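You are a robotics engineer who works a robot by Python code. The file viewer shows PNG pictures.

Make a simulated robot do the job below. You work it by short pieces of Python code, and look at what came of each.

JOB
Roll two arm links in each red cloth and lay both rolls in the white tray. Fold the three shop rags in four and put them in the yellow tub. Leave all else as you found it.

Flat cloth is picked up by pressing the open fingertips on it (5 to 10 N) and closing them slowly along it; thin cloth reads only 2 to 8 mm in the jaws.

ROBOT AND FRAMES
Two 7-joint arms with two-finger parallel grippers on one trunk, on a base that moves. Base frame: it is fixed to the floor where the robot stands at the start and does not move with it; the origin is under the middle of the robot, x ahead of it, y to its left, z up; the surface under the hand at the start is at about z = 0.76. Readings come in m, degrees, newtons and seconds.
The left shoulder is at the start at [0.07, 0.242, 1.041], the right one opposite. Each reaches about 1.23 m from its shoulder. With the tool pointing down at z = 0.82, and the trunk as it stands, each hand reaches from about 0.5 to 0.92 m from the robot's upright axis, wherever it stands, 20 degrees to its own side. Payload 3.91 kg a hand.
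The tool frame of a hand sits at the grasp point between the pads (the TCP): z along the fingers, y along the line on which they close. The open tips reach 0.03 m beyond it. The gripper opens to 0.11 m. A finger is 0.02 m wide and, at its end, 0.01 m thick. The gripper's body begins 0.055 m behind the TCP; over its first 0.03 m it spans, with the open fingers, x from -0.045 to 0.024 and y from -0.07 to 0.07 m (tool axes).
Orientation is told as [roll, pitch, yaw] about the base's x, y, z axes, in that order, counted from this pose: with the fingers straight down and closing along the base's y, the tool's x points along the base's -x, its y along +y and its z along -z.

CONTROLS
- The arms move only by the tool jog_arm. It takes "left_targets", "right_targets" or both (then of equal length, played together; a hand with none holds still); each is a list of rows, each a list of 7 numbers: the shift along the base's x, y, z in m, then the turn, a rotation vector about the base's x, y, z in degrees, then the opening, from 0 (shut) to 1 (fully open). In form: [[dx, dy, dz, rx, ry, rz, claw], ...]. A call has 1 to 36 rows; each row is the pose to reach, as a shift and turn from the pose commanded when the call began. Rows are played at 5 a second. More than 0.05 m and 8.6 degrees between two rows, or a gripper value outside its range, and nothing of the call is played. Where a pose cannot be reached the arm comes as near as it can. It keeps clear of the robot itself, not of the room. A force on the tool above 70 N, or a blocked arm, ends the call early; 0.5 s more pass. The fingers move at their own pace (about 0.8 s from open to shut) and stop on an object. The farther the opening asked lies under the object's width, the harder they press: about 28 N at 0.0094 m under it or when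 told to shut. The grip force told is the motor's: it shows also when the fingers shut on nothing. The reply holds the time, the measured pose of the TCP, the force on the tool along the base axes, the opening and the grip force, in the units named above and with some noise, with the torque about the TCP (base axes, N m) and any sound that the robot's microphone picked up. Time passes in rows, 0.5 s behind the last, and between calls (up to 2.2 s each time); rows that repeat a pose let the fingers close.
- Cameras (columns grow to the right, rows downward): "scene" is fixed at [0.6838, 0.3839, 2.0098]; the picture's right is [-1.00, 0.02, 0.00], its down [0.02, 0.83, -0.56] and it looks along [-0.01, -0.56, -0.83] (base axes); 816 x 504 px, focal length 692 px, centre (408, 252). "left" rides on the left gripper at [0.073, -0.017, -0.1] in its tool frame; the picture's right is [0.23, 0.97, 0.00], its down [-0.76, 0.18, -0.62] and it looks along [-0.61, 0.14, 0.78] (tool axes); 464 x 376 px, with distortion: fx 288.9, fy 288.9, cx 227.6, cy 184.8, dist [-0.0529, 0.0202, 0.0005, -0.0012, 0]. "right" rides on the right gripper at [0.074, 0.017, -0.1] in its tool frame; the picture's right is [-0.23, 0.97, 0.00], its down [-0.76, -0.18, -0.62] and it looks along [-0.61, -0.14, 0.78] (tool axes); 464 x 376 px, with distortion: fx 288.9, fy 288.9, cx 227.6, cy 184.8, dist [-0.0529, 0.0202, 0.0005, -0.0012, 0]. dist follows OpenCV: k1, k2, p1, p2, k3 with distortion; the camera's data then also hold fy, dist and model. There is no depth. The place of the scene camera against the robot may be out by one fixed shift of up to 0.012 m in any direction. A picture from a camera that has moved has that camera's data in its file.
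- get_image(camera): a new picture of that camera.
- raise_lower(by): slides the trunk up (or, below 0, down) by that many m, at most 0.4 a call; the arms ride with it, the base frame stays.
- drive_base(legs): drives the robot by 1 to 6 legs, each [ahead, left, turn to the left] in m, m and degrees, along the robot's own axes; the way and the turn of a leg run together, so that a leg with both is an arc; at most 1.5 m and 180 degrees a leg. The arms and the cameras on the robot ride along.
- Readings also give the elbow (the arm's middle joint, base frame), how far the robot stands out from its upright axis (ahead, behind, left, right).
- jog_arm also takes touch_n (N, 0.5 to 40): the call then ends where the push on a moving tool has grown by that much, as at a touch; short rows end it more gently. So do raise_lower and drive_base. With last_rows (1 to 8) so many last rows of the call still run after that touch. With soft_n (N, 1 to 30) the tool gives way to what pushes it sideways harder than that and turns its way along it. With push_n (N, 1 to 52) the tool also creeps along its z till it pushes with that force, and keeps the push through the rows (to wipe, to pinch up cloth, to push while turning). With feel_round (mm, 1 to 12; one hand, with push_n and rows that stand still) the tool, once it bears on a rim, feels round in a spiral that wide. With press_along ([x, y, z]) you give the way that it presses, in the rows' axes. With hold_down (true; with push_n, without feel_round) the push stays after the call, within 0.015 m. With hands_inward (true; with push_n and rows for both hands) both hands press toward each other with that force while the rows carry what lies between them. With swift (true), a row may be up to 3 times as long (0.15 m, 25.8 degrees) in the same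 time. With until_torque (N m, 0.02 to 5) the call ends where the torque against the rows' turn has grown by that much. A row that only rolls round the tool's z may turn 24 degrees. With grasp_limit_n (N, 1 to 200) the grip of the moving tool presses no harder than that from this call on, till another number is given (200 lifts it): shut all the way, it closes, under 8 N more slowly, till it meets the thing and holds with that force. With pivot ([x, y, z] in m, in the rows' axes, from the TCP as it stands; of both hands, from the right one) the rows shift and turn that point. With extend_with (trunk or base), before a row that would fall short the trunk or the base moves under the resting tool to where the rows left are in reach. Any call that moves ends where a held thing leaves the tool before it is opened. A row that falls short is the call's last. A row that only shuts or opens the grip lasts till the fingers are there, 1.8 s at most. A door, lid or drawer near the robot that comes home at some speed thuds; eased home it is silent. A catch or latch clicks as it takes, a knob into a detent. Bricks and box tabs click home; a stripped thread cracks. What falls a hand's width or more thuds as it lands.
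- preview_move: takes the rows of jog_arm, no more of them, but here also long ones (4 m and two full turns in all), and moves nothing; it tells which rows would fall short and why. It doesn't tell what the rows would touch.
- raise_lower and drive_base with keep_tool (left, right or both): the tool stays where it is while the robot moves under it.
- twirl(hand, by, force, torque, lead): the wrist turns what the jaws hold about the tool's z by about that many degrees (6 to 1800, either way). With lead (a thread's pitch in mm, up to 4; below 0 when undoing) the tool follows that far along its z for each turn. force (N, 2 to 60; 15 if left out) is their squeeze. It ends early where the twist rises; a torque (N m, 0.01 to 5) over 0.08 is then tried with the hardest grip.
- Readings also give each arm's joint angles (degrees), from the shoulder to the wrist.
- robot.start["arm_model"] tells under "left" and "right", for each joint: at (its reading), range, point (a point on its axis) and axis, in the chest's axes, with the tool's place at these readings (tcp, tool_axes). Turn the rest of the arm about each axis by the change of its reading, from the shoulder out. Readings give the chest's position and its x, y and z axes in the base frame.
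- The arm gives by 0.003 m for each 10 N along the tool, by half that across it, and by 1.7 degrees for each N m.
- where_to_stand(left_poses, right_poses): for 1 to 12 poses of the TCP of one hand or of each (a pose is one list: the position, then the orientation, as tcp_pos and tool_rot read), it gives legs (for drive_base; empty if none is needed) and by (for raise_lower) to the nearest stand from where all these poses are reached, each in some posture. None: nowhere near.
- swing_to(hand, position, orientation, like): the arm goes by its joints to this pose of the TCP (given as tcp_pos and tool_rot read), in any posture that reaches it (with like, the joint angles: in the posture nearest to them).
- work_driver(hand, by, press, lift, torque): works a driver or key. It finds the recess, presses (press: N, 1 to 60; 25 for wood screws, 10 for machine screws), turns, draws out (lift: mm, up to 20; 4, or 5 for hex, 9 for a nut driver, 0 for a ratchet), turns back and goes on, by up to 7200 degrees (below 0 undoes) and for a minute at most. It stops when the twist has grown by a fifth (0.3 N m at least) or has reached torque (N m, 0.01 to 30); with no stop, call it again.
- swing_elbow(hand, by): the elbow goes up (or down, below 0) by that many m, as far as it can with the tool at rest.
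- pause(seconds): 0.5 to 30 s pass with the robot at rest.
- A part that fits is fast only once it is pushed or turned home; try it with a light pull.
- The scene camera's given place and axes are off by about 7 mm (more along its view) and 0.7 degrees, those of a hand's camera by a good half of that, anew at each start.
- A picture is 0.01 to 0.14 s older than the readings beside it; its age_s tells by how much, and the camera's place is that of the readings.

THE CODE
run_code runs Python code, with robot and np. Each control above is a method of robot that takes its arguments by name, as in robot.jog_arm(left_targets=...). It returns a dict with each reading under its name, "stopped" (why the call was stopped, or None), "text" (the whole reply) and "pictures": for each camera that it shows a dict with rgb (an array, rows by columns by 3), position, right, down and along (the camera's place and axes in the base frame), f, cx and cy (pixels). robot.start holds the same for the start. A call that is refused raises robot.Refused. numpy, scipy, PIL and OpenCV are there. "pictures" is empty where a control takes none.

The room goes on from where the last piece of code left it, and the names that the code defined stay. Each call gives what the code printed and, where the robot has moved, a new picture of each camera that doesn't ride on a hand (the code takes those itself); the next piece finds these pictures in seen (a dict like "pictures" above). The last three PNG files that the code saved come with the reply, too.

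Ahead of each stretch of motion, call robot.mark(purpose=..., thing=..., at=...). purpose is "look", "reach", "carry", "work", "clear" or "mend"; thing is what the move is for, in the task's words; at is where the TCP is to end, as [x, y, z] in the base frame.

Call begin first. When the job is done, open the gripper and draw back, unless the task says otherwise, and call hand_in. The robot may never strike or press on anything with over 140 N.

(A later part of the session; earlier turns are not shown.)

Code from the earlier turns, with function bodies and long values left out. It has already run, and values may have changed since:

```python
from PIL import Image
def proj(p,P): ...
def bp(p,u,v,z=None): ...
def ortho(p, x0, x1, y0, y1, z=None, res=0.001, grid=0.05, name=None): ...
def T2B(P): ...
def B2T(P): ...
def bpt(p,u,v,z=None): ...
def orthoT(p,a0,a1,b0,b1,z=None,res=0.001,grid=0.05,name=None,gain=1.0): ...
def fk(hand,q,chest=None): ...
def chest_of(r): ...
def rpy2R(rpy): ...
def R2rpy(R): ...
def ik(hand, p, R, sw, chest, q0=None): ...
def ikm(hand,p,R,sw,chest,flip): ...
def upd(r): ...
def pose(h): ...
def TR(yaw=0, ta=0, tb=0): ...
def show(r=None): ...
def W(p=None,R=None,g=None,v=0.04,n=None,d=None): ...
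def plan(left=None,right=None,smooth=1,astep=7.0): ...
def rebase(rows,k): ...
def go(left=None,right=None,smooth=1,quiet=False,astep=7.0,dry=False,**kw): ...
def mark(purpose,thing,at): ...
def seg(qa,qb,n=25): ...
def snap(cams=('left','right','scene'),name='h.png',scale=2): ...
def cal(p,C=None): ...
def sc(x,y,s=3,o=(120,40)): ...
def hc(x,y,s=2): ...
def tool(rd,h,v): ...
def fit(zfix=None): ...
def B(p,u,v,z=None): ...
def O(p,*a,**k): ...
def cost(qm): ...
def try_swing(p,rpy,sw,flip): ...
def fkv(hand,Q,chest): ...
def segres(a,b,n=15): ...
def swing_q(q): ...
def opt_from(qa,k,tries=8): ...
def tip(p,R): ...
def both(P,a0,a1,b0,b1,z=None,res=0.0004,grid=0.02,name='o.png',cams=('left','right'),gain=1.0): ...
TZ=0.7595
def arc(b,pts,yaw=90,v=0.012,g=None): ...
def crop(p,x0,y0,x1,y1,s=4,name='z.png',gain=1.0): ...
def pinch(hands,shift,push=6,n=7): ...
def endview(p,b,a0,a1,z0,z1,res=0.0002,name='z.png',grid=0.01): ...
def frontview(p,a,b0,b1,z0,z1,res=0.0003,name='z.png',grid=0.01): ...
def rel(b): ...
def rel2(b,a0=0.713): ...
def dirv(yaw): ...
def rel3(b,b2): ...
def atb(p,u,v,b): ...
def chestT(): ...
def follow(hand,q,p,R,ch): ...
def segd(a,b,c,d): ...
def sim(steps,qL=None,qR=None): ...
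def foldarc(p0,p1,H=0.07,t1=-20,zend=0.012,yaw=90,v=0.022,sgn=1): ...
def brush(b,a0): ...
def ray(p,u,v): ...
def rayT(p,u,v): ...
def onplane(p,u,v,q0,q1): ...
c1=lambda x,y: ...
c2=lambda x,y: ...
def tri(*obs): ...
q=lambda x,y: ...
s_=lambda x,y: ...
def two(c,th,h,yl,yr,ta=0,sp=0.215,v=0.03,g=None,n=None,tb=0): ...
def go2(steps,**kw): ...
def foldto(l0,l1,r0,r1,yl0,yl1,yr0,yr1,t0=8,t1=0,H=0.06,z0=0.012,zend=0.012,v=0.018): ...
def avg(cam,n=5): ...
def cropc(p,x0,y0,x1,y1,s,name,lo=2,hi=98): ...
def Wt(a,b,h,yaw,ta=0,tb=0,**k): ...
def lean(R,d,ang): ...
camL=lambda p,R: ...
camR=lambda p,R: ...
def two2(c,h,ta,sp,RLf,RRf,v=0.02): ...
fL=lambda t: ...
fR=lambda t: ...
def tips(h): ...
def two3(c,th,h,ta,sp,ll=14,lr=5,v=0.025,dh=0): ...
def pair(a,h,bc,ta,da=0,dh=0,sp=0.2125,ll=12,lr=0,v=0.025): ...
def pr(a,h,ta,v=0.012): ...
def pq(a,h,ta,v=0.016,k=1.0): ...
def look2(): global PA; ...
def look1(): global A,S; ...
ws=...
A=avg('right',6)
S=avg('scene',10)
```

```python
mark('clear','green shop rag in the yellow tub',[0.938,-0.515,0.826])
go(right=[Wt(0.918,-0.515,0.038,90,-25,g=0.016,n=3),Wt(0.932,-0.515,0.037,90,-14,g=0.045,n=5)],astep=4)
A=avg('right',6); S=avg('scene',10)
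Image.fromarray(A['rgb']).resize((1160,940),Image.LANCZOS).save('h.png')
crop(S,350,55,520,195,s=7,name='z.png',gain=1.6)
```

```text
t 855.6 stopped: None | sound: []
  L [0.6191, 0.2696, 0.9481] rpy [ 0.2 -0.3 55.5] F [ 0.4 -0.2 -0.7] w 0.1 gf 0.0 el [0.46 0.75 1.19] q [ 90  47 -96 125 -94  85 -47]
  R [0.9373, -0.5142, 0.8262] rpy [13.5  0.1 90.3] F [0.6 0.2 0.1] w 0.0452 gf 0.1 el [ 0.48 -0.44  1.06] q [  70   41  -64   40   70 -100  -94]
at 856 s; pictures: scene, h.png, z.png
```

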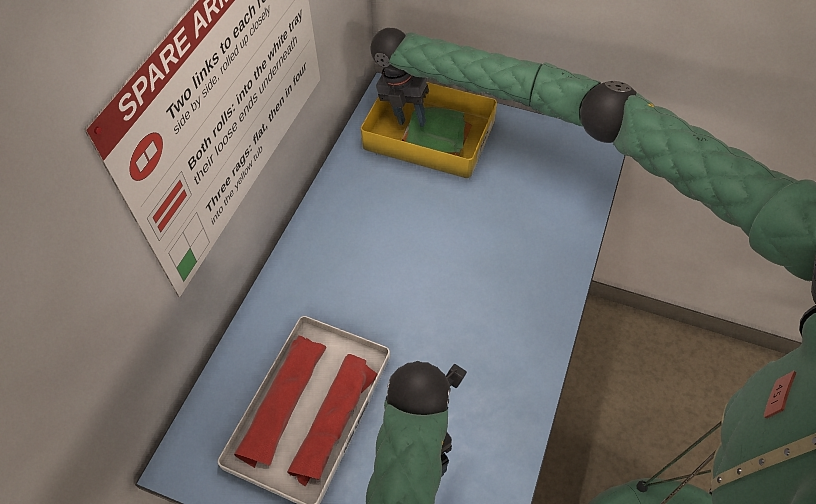

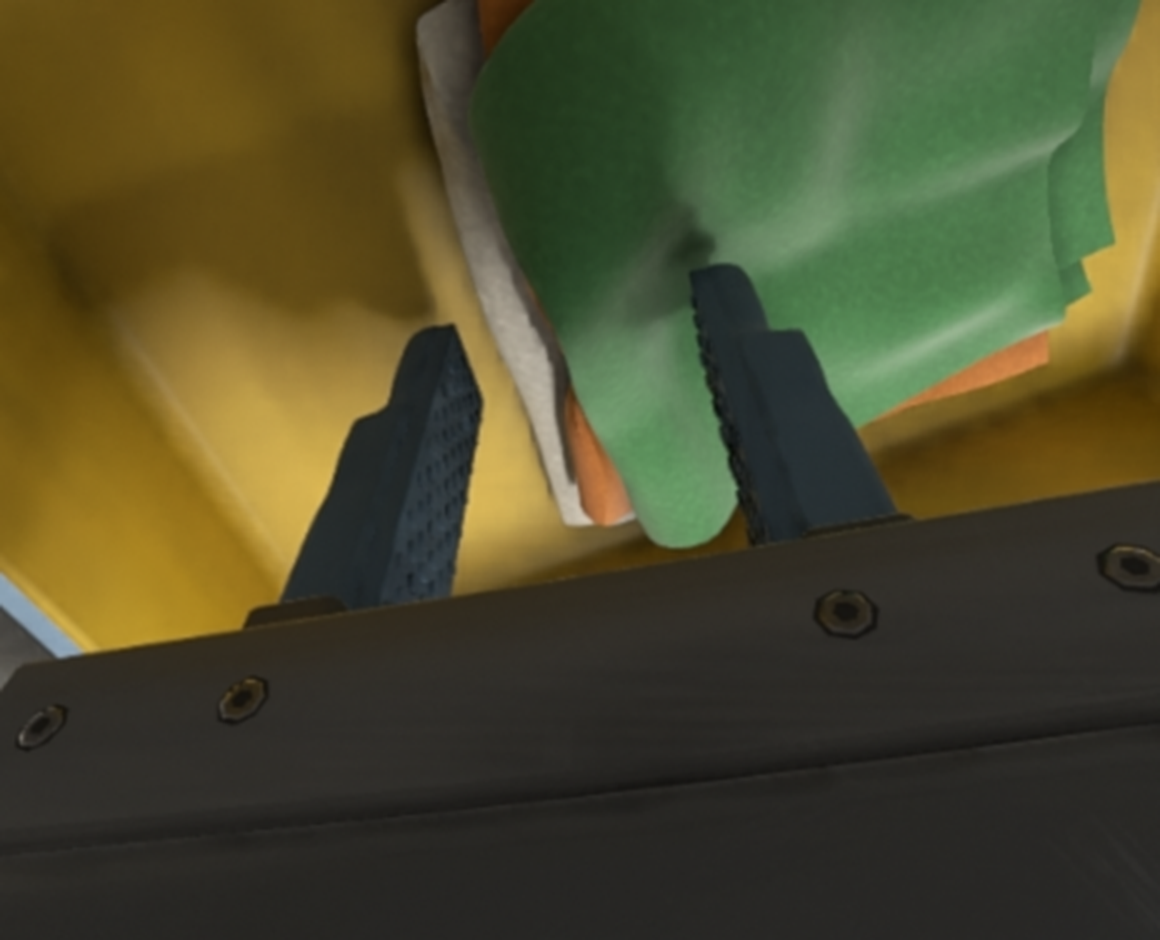

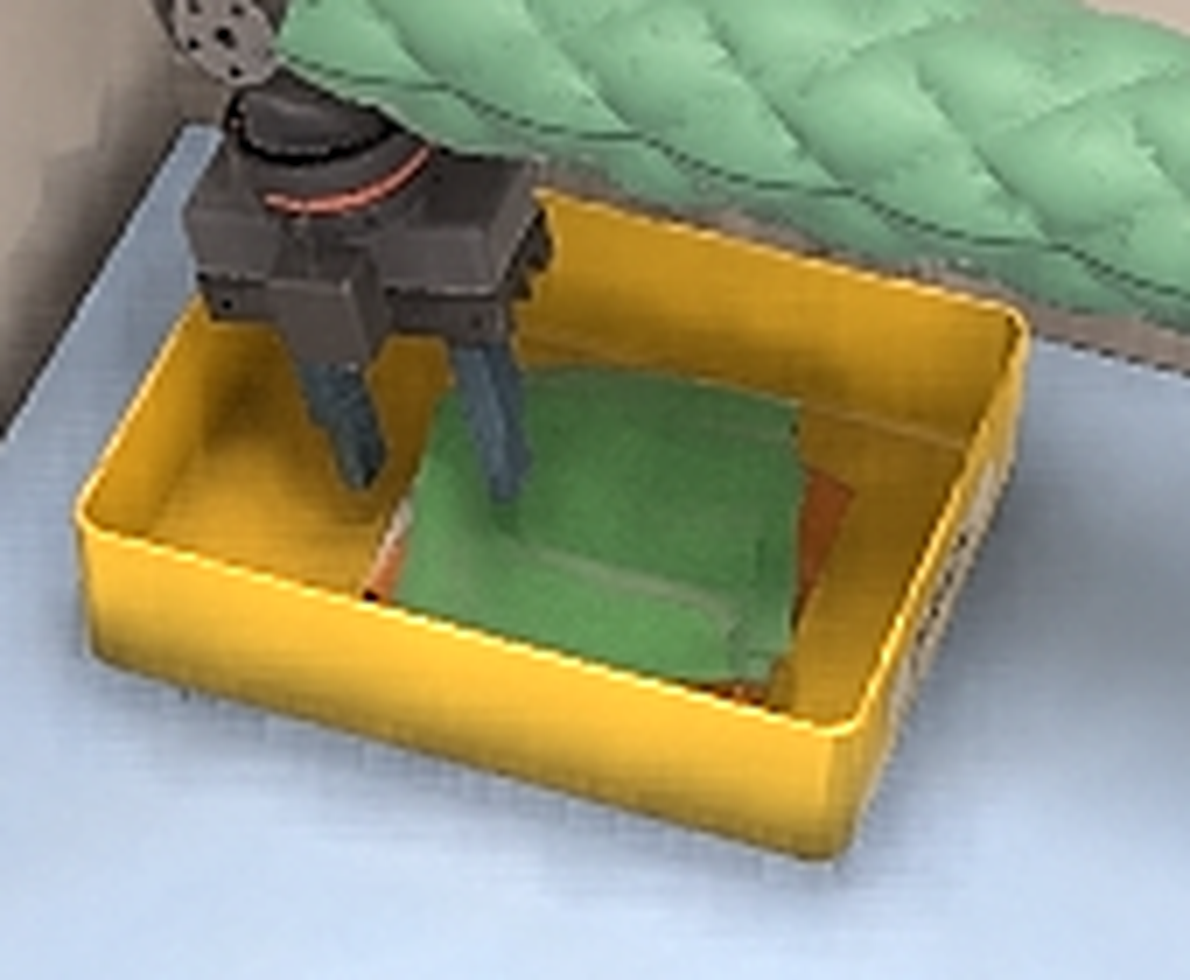

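```python
A0=A
mark('clear','green shop rag in the yellow tub',[0.86,-0.53,0.92])
go(right=[Wt(0.932,-0.515,0.06,90,-12,g=0.06,v=0.012),Wt(0.905,-0.52,0.105,90,-5,g=0.085,v=0.02),Wt(0.86,-0.53,0.13,90,0,g=0.10,v=0.02)])
A=avg('right',8); S=avg('scene',12)
Image.fromarray(A['rgb']).resize((1392,1128),Image.LANCZOS).save('h.png')
crop(S,350,55,520,195,s=7,name='z.png',gain=1.6)
O(A,0.75,1.0,-0.63,-0.41,z=TZ+0.028,res=0.0003,grid=0.02,gain=1.2).save('o.png')
```

```text
t 857.7 stopped: None | sound: []
  L [0.6194, 0.2697, 0.9479] rpy [ 0.2 -0.2 55.5] F [ 0.4 -0.2 -0.5] w 0.1 gf 0.1 el [0.46 0.75 1.19] q [ 90  47 -96 124 -94  85 -47]
  R [0.8601, -0.5296, 0.9191] rpy [ 0.1 -0.1 90. ] F [ 0.8  0.3 -0.1] w 0.1 gf 0.1 el [ 0.35 -0.56  1.07] q [ 64  59 -56  71  74 -96 -82]
at 858 s; pictures: scene, h.png, z.png, o.png
```

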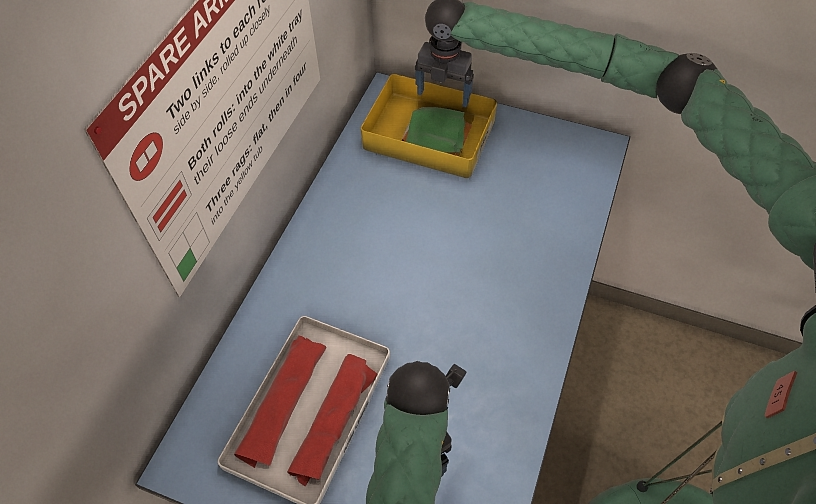

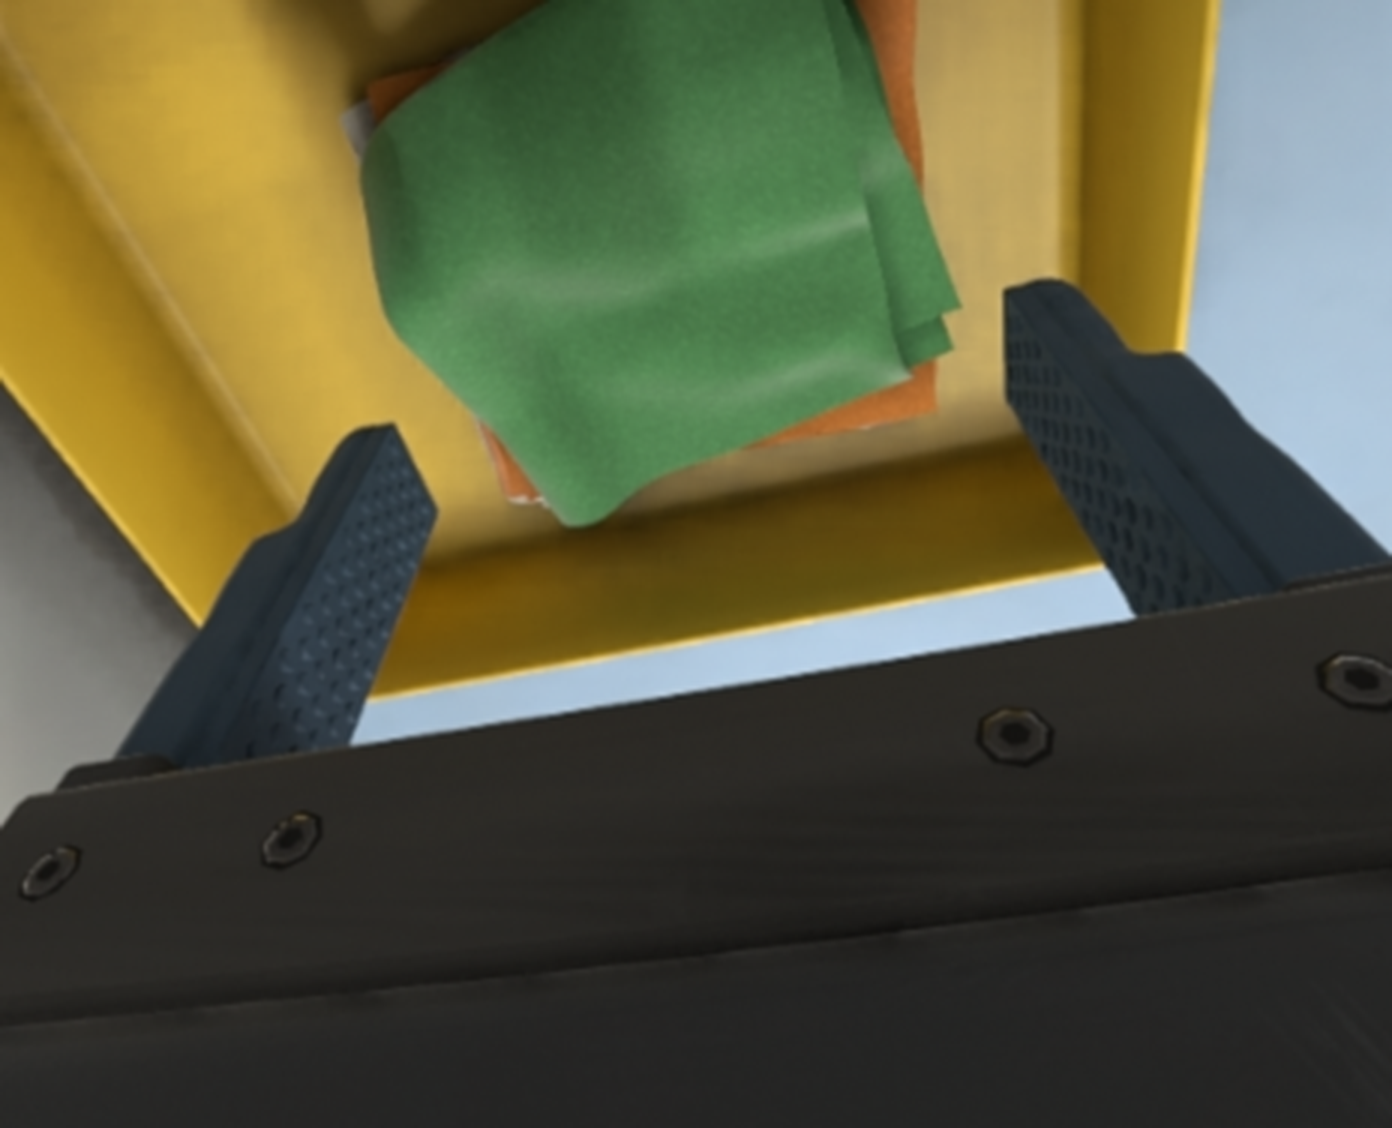

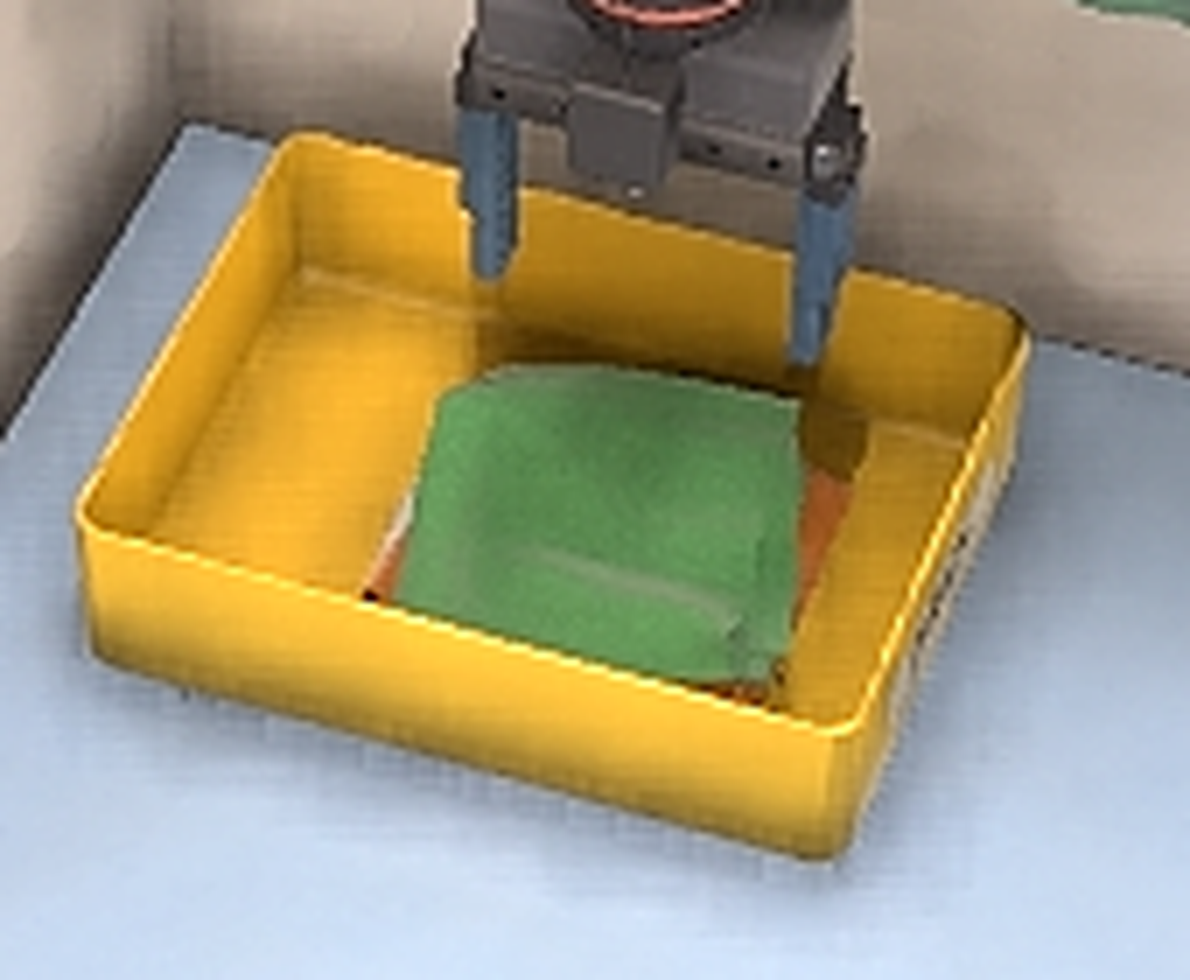

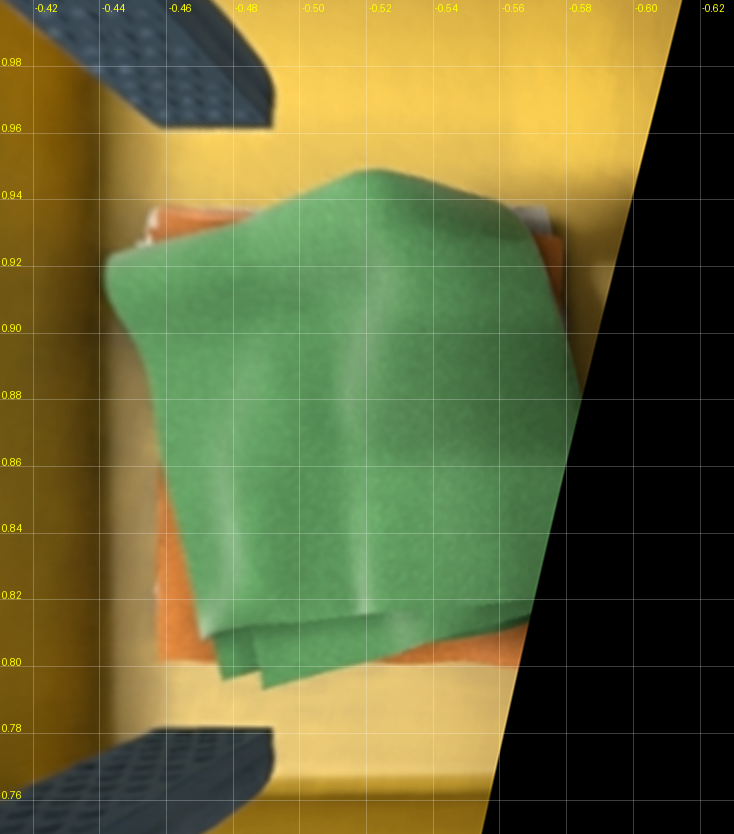

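```python
cA,cA0,cS=cal(A),cal(A0),cal(S)
sc=lambda x,y:(350+(x+.5)/7-.5,55+(y+.5)/7-.5)
a3=lambda x,y:((x+.5)/3-.5,(y+.5)/3-.5); a25=lambda x,y:((x+.5)/2.5-.5,(y+.5)/2.5-.5)
print('far right',tri((cA,*a3(378,130)),(cS,*sc(440,400))),tri((cA,*a3(365,160)),(cA0,*a25(474,100))))
print('fold left end',tri((cA,*a3(582,526)),(cA0,*a25(680,547))))
print('corner1',tri((cA,*a3(961,308)),(cA0,*a25(1114,243))))
print('corner2',tri((cA,*a3(953,350)),(cA0,*a25(1090,293))))
print('corner3',tri((cA,*a3(910,378)),(cA0,*a25(1064,318))))
print('orange corner',tri((cA,*a3(935,411)),(cA0,*a25(1048,362))))
print('crest right',tri((cA,*a3(480,55)),(cS,*sc(520,368))))
print('hump end',tri((cA,*a3(866,212)),(cA0,*a25(1055,148))))
cropc(A,100,0,340,190,6,'z2.png')
```

```text
far right (array([ 0.959, -0.563,  0.024]), np.float64(0.0224)) (array([ 0.94 , -0.557,  0.028]), np.float64(0.0019))
fold left end (array([ 0.921, -0.44 ,  0.029]), np.float64(0.0002))
corner1 (array([ 0.797, -0.483,  0.021]), np.float64(0.0003))
corner2 (array([ 0.8  , -0.469,  0.02 ]), np.float64(0.0002))
corner3 (array([ 0.814, -0.469,  0.028]), np.float64(0.0014))
orange corner (array([ 0.806, -0.449,  0.017]), np.float64(0.0004))
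crest right (array([ 0.926, -0.572,  0.046]), np.float64(0.0263))
hump end (array([ 0.82 , -0.514,  0.023]), np.float64(0.0013))
at 858 s; pictures: z2.png
```

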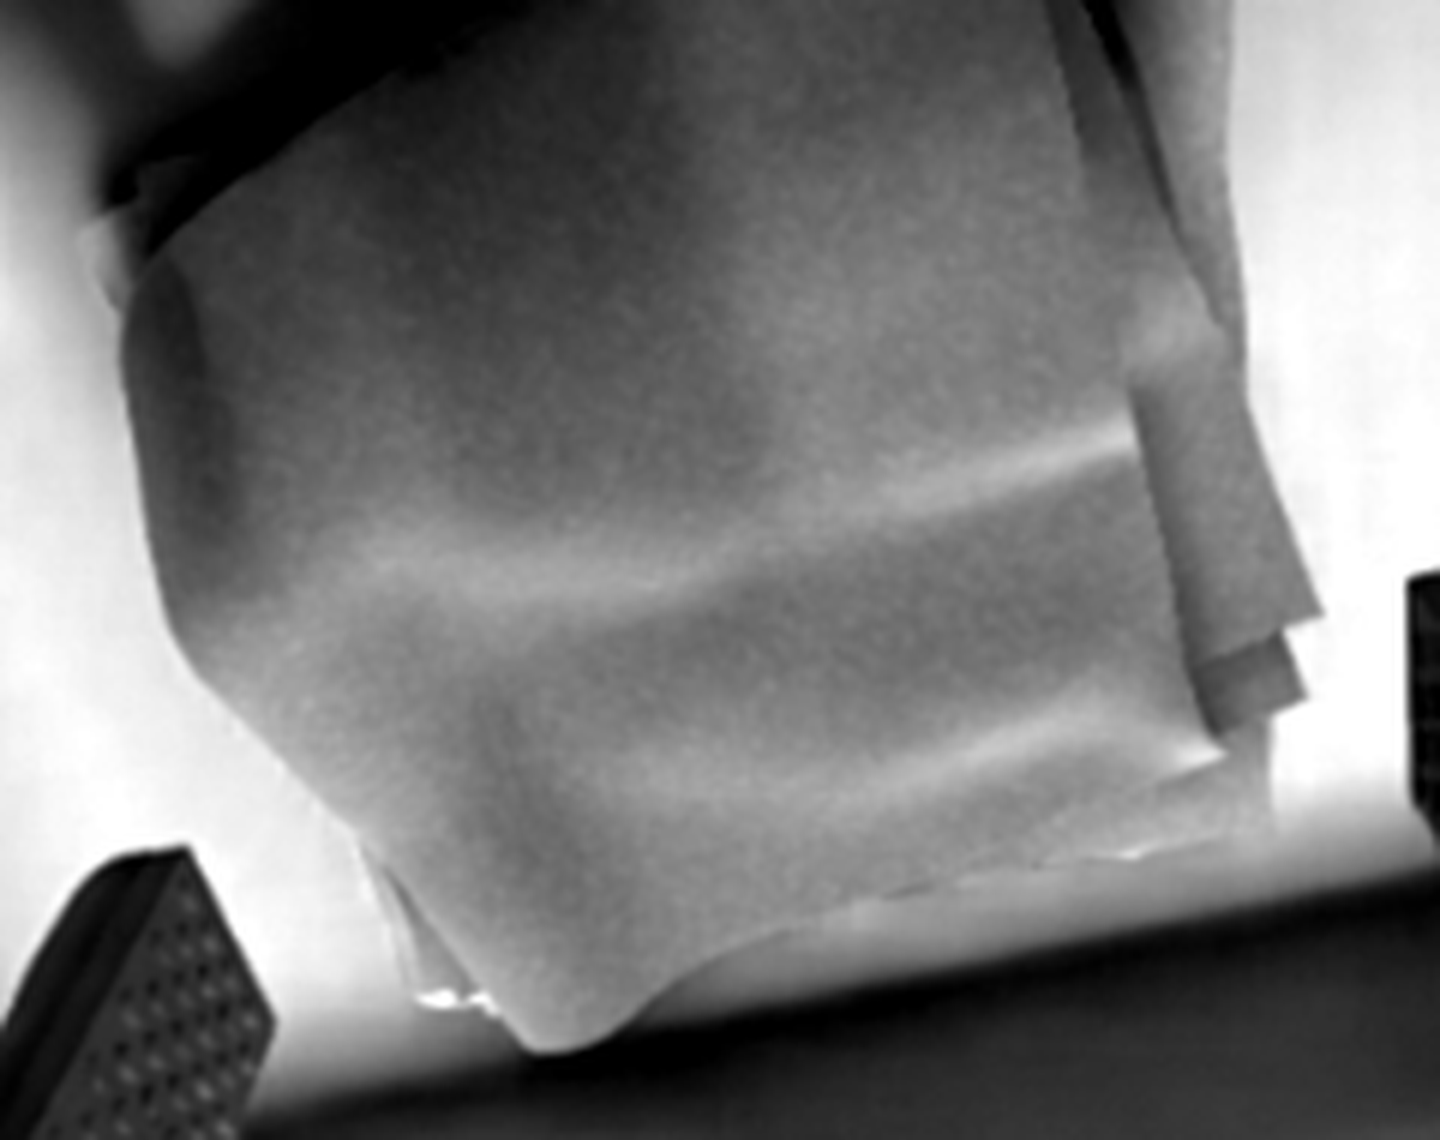

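```python
for q in [(440,400),(480,378),(520,368),(580,365),(650,371),(720,385),(798,402),(805,468),(853,488),(420,470),(398,595),(370,597),(303,272)]:
    print(q,[B(S,*sc(*q),z=TZ+h)[:2].round(3).tolist() for h in (0.0,0.02,0.03,0.04,0.05)])
print()
for q in [(378,130),(430,85),(480,48),(550,2),(368,85),(362,175),(390,322)]:
    print(q,[B(A,*a3(*q),z=TZ+h)[:2].round(3).tolist() for h in (0.02,0.03,0.04,0.05)])
```

```text
(440, 400) [[0.958, -0.587], [0.95, -0.567], [0.947, -0.558], [0.943, -0.548], [0.939, -0.539]]
(480, 378) [[0.948, -0.602], [0.941, -0.583], [0.937, -0.573], [0.934, -0.564], [0.93, -0.554]]
(520, 368) [[0.936, -0.612], [0.929, -0.593], [0.926, -0.583], [0.922, -0.573], [0.919, -0.563]]
(580, 365) [[0.916, -0.622], [0.909, -0.602], [0.906, -0.592], [0.903, -0.582], [0.899, -0.572]]
(650, 371) [[0.891, -0.628], [0.885, -0.608], [0.882, -0.598], [0.878, -0.588], [0.875, -0.578]]
(720, 385) [[0.865, -0.63], [0.859, -0.61], [0.856, -0.6], [0.853, -0.59], [0.85, -0.58]]
(798, 402) [[0.835, -0.632], [0.83, -0.612], [0.827, -0.602], [0.824, -0.592], [0.822, -0.582]]
(805, 468) [[0.822, -0.601], [0.817, -0.581], [0.814, -0.572], [0.812, -0.562], [0.809, -0.552]]
(853, 488) [[0.803, -0.597], [0.798, -0.578], [0.796, -0.568], [0.793, -0.559], [0.791, -0.549]]
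(420, 470) [[0.952, -0.551], [0.944, -0.532], [0.941, -0.523], [0.937, -0.514], [0.934, -0.505]]
(398, 595) [[0.937, -0.491], [0.93, -0.473], [0.926, -0.465], [0.923, -0.456], [0.919, -0.447]]
(370, 597) [[0.946, -0.487], [0.939, -0.469], [0.935, -0.46], [0.931, -0.451], [0.928, -0.443]]
(303, 272) [[1.029, -0.631], [1.021, -0.611], [1.017, -0.601], [1.012, -0.591], [1.008, -0.582]]

(378, 130) [[0.933, -0.567], [0.93, -0.569], [0.926, -0.57], [0.922, -0.571]]
(430, 85) [[0.916, -0.574], [0.913, -0.575], [0.91, -0.576], [0.907, -0.577]]
(480, 48) [[0.901, -0.578], [0.899, -0.579], [0.897, -0.58], [0.894, -0.581]]
(550, 2) [[0.882, -0.583], [0.88, -0.584], [0.879, -0.585], [0.877, -0.585]]
(368, 85) [[0.931, -0.577], [0.928, -0.578], [0.924, -0.579], [0.92, -0.58]]
(362, 175) [[0.942, -0.558], [0.938, -0.56], [0.934, -0.561], [0.93, -0.563]]
(390, 322) [[0.952, -0.519], [0.948, -0.522], [0.943, -0.525], [0.939, -0.529]]
at 858 s; pictures: none, as the robot has not moved
```

```python
mark('work','green shop rag: press its folded edge flat',[0.878,-0.571,0.808])
ws=[Wt(0.872,-0.56,0.085,97,0,g=0.06,v=0.02),Wt(0.878,-0.571,0.048,100,0,g=0.055,v=0.014),Wt(0.878,-0.571,0.024,100,0,v=0.007)]
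go(right=ws,dry=True)
go(right=ws,quiet=True)
go(right=[W(n=7)],smooth=0,push_n=7)
A1=avg('right',4); S1=avg('scene',6)
Image.fromarray(A1['rgb']).resize((1160,940),Image.LANCZOS).save('h.png')
crop(S1,350,55,520,195,s=7,name='z.png',gain=1.6)
```

```text
11 rows; every row is in reach
t 862.0 stopped: None | sound: []
  L [0.6192, 0.2695, 0.948] rpy [ 0.2 -0.3 55.5] F [ 0.4 -0.1 -0.5] w 0.1 gf 0.0 el [0.46 0.75 1.19] q [ 90  47 -96 124 -94  85 -47]
  R [0.8775, -0.5714, 0.8085] rpy [ 0.2 -0.2 99.8] F [0.3 0.4 3.3] w 0.0545 gf 0.0 el [ 0.37 -0.53  1.04] q [  60   55  -58   59   72  -87 -100]
at 862 s; pictures: scene, h.png, z.png
```

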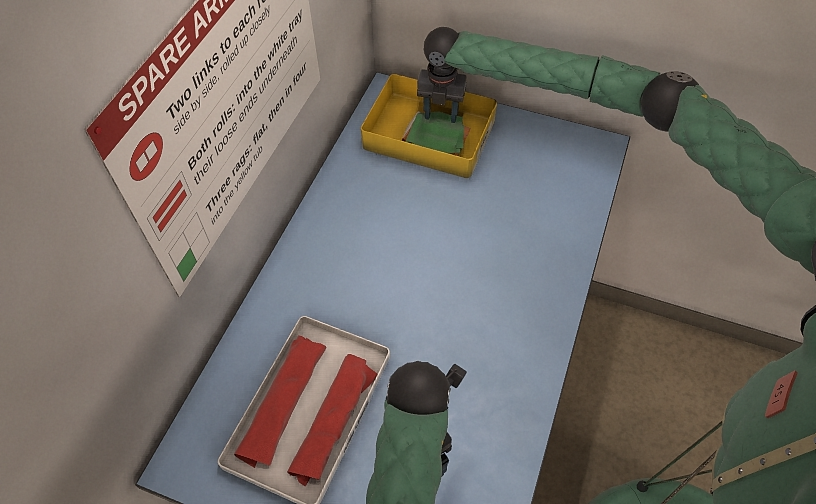

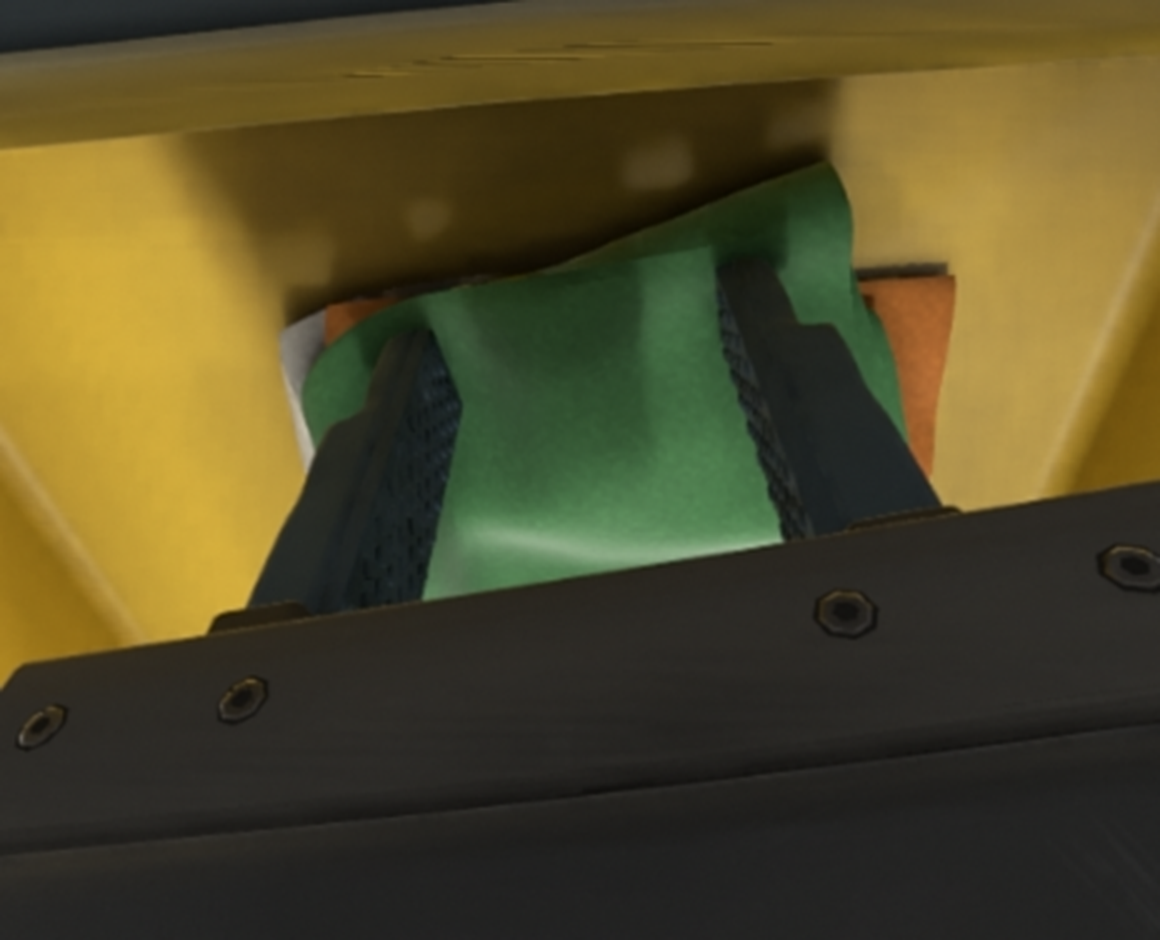

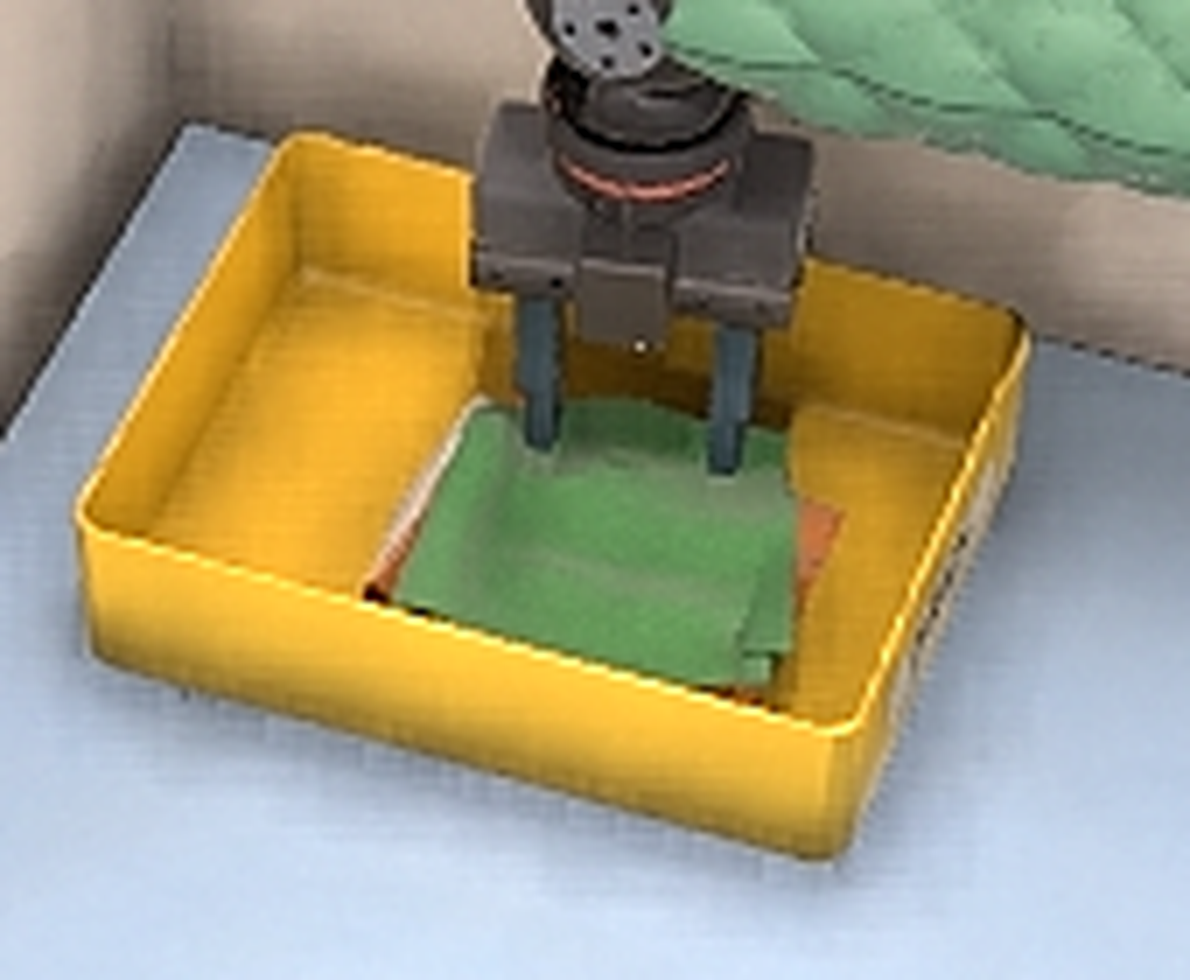

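```python
ws=[W(d=[0,0,0.022],v=0.008),Wt(0.872,-0.565,0.11,98,0,g=0.07,v=0.02),Wt(0.79,-0.49,0.17,85,0,g=0.10,v=0.035),Wt(0.63,-0.33,0.19,55,0,g=0.10,v=0.035)]
go(right=ws,dry=True)
mark('clear','green shop rag in the yellow tub',[0.63,-0.33,0.98])
go(right=ws)
S=avg('scene',12)
crop(S,350,55,520,195,s=7,name='z.png',gain=1.6)
crop(S,205,300,405,504,s=5,name='z2.png',gain=1.5)
P=snap(name='h.png')
```

```text
19 rows; every row is in reach
t 866.2 stopped: None | sound: []
  L [0.6193, 0.2694, 0.9479] rpy [ 0.2 -0.3 55.5] F [ 0.3 -0.1 -0.4] w 0.1 gf 0.1 el [0.46 0.75 1.19] q [ 90  47 -96 124 -94  85 -47]
  R [0.6294, -0.3294, 0.9784] rpy [-0.3  0.  55.2] F [0.6 0.  0.1] w 0.0997 gf 0.0 el [ 0.22 -0.62  1.11] q [ 54  74 -51 119  84 -98 -14]
at 866 s; pictures: scene, z.png, z2.png, h.png
```

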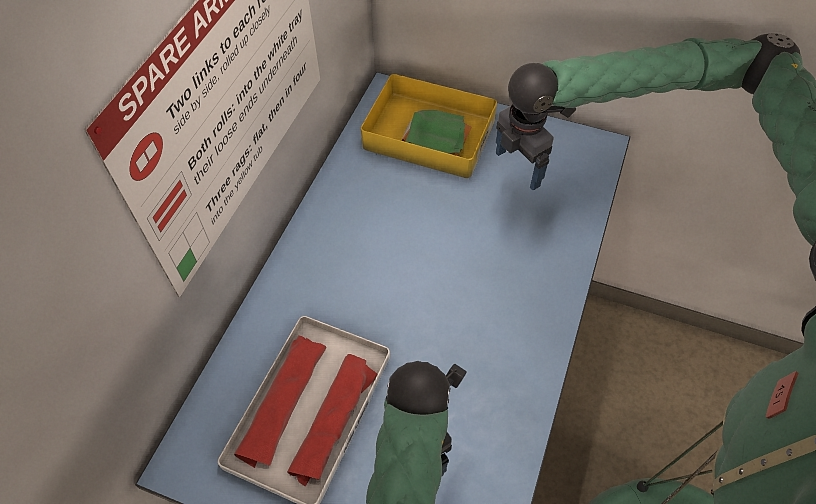

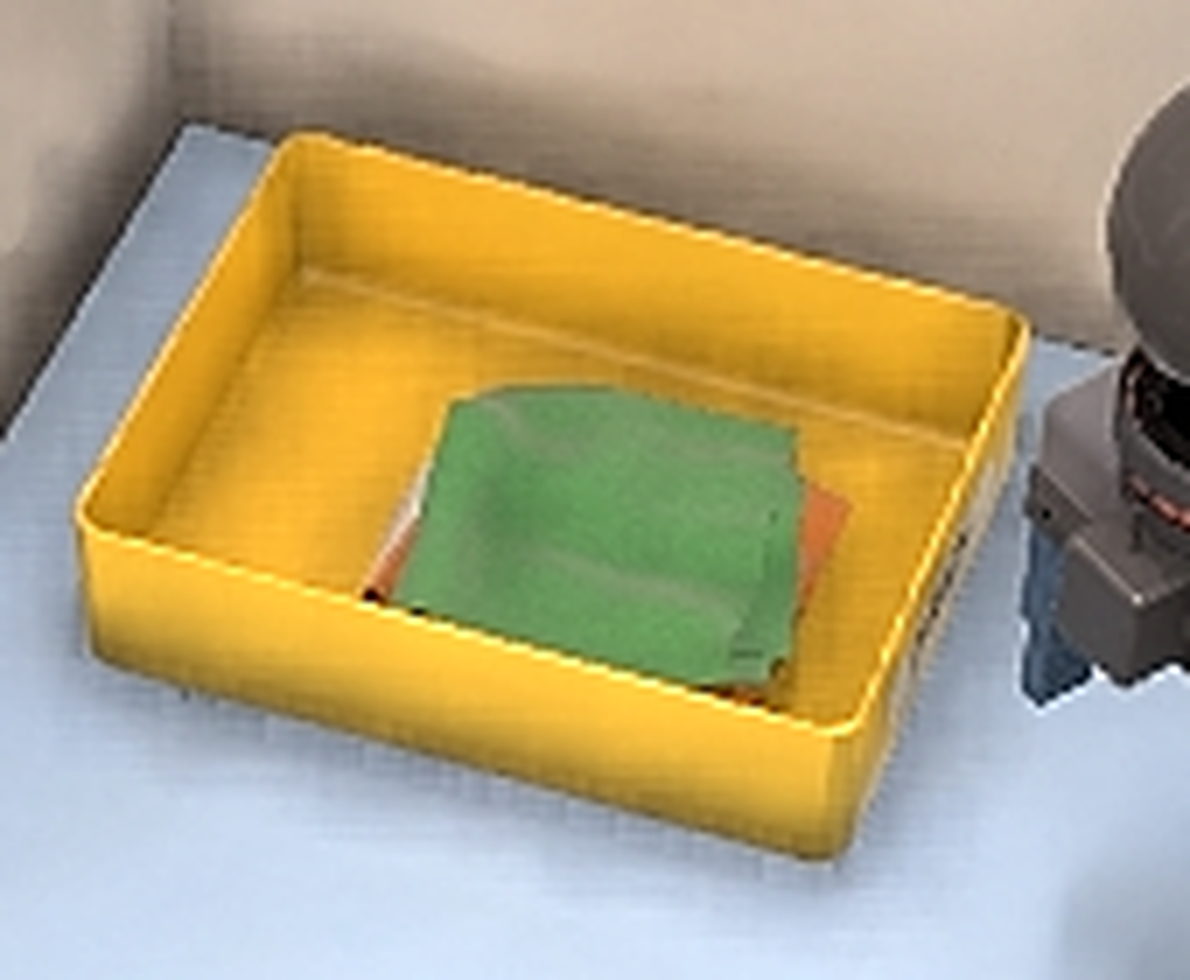

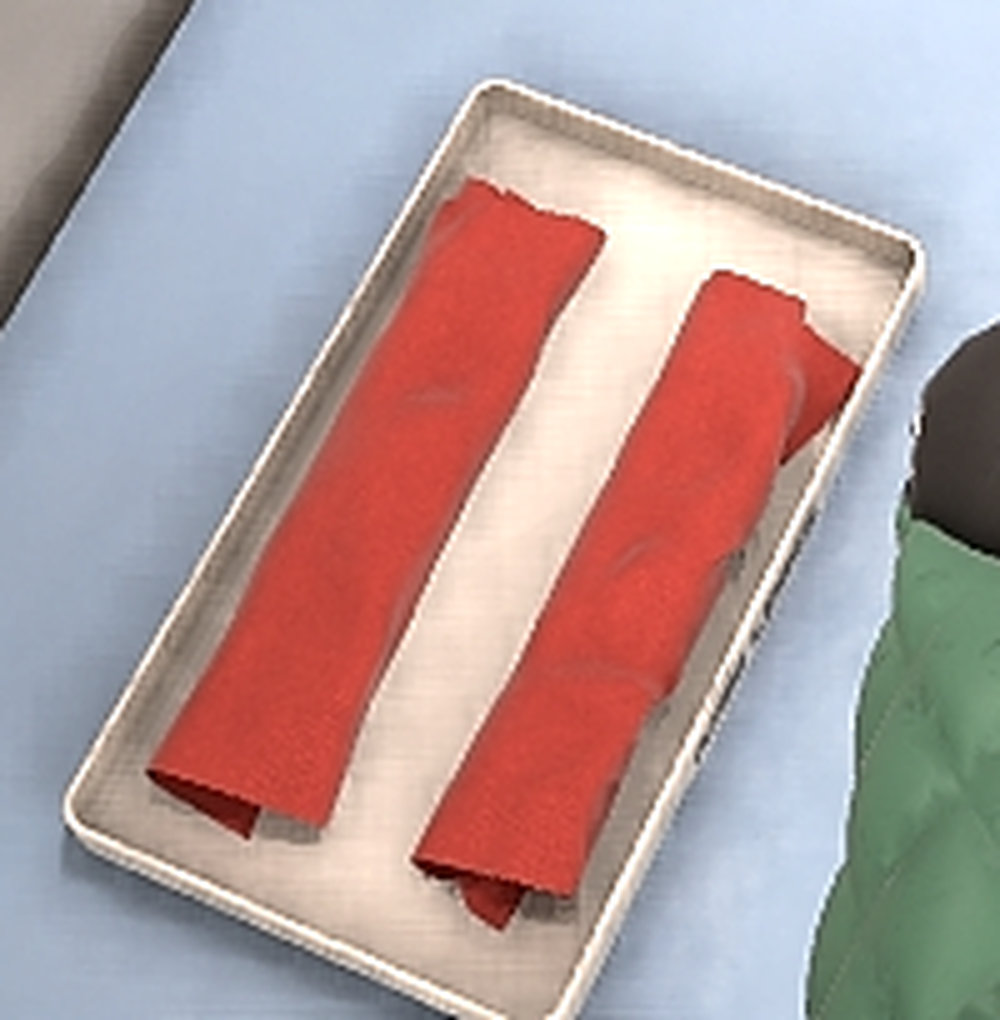

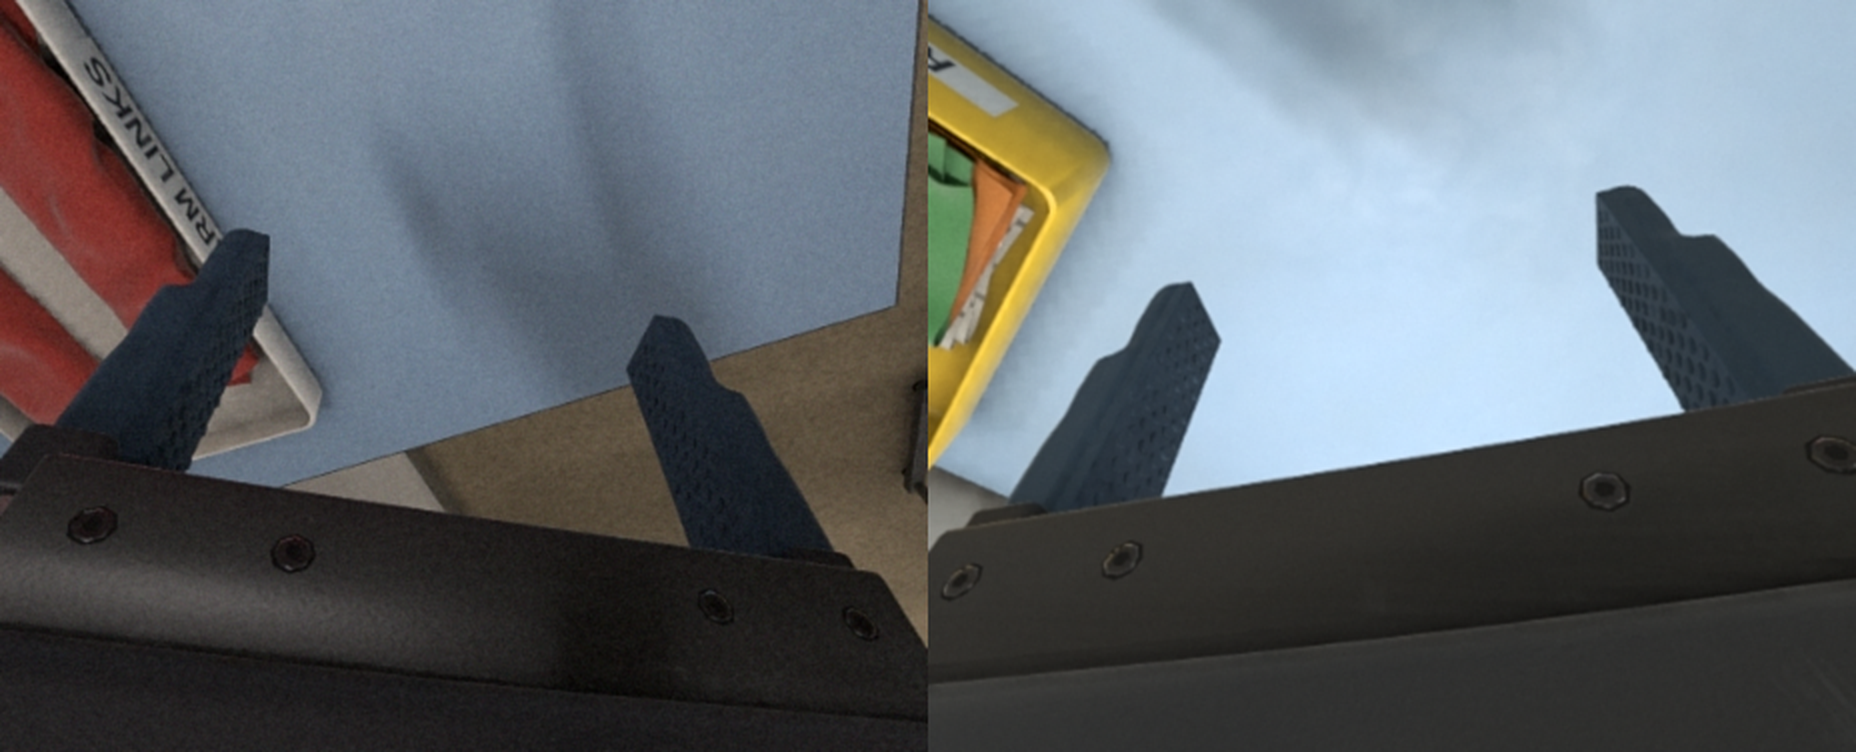

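```python
S0=robot.start['pictures']['scene']['rgb']
Image.fromarray(np.vstack([S0,S['rgb']])).resize((1224,1512),Image.LANCZOS).save('cmp.png')
for q in [(450,402),(520,386),(590,384),(650,394),(720,414),(795,430)]:
    print(q,[B(S,*sc(*q),z=TZ+h)[:2].round(3).tolist() for h in (0.02,0.03,0.04)])
```

```text
(450, 402) [[0.947, -0.568], [0.943, -0.558], [0.939, -0.549]]
(520, 386) [[0.926, -0.584], [0.922, -0.574], [0.919, -0.565]]
(590, 384) [[0.903, -0.594], [0.899, -0.584], [0.896, -0.574]]
(650, 394) [[0.881, -0.597], [0.878, -0.587], [0.875, -0.577]]
(720, 414) [[0.854, -0.596], [0.851, -0.586], [0.848, -0.577]]
(795, 430) [[0.826, -0.598], [0.824, -0.588], [0.821, -0.578]]
at 866 s; pictures: cmp.png
```

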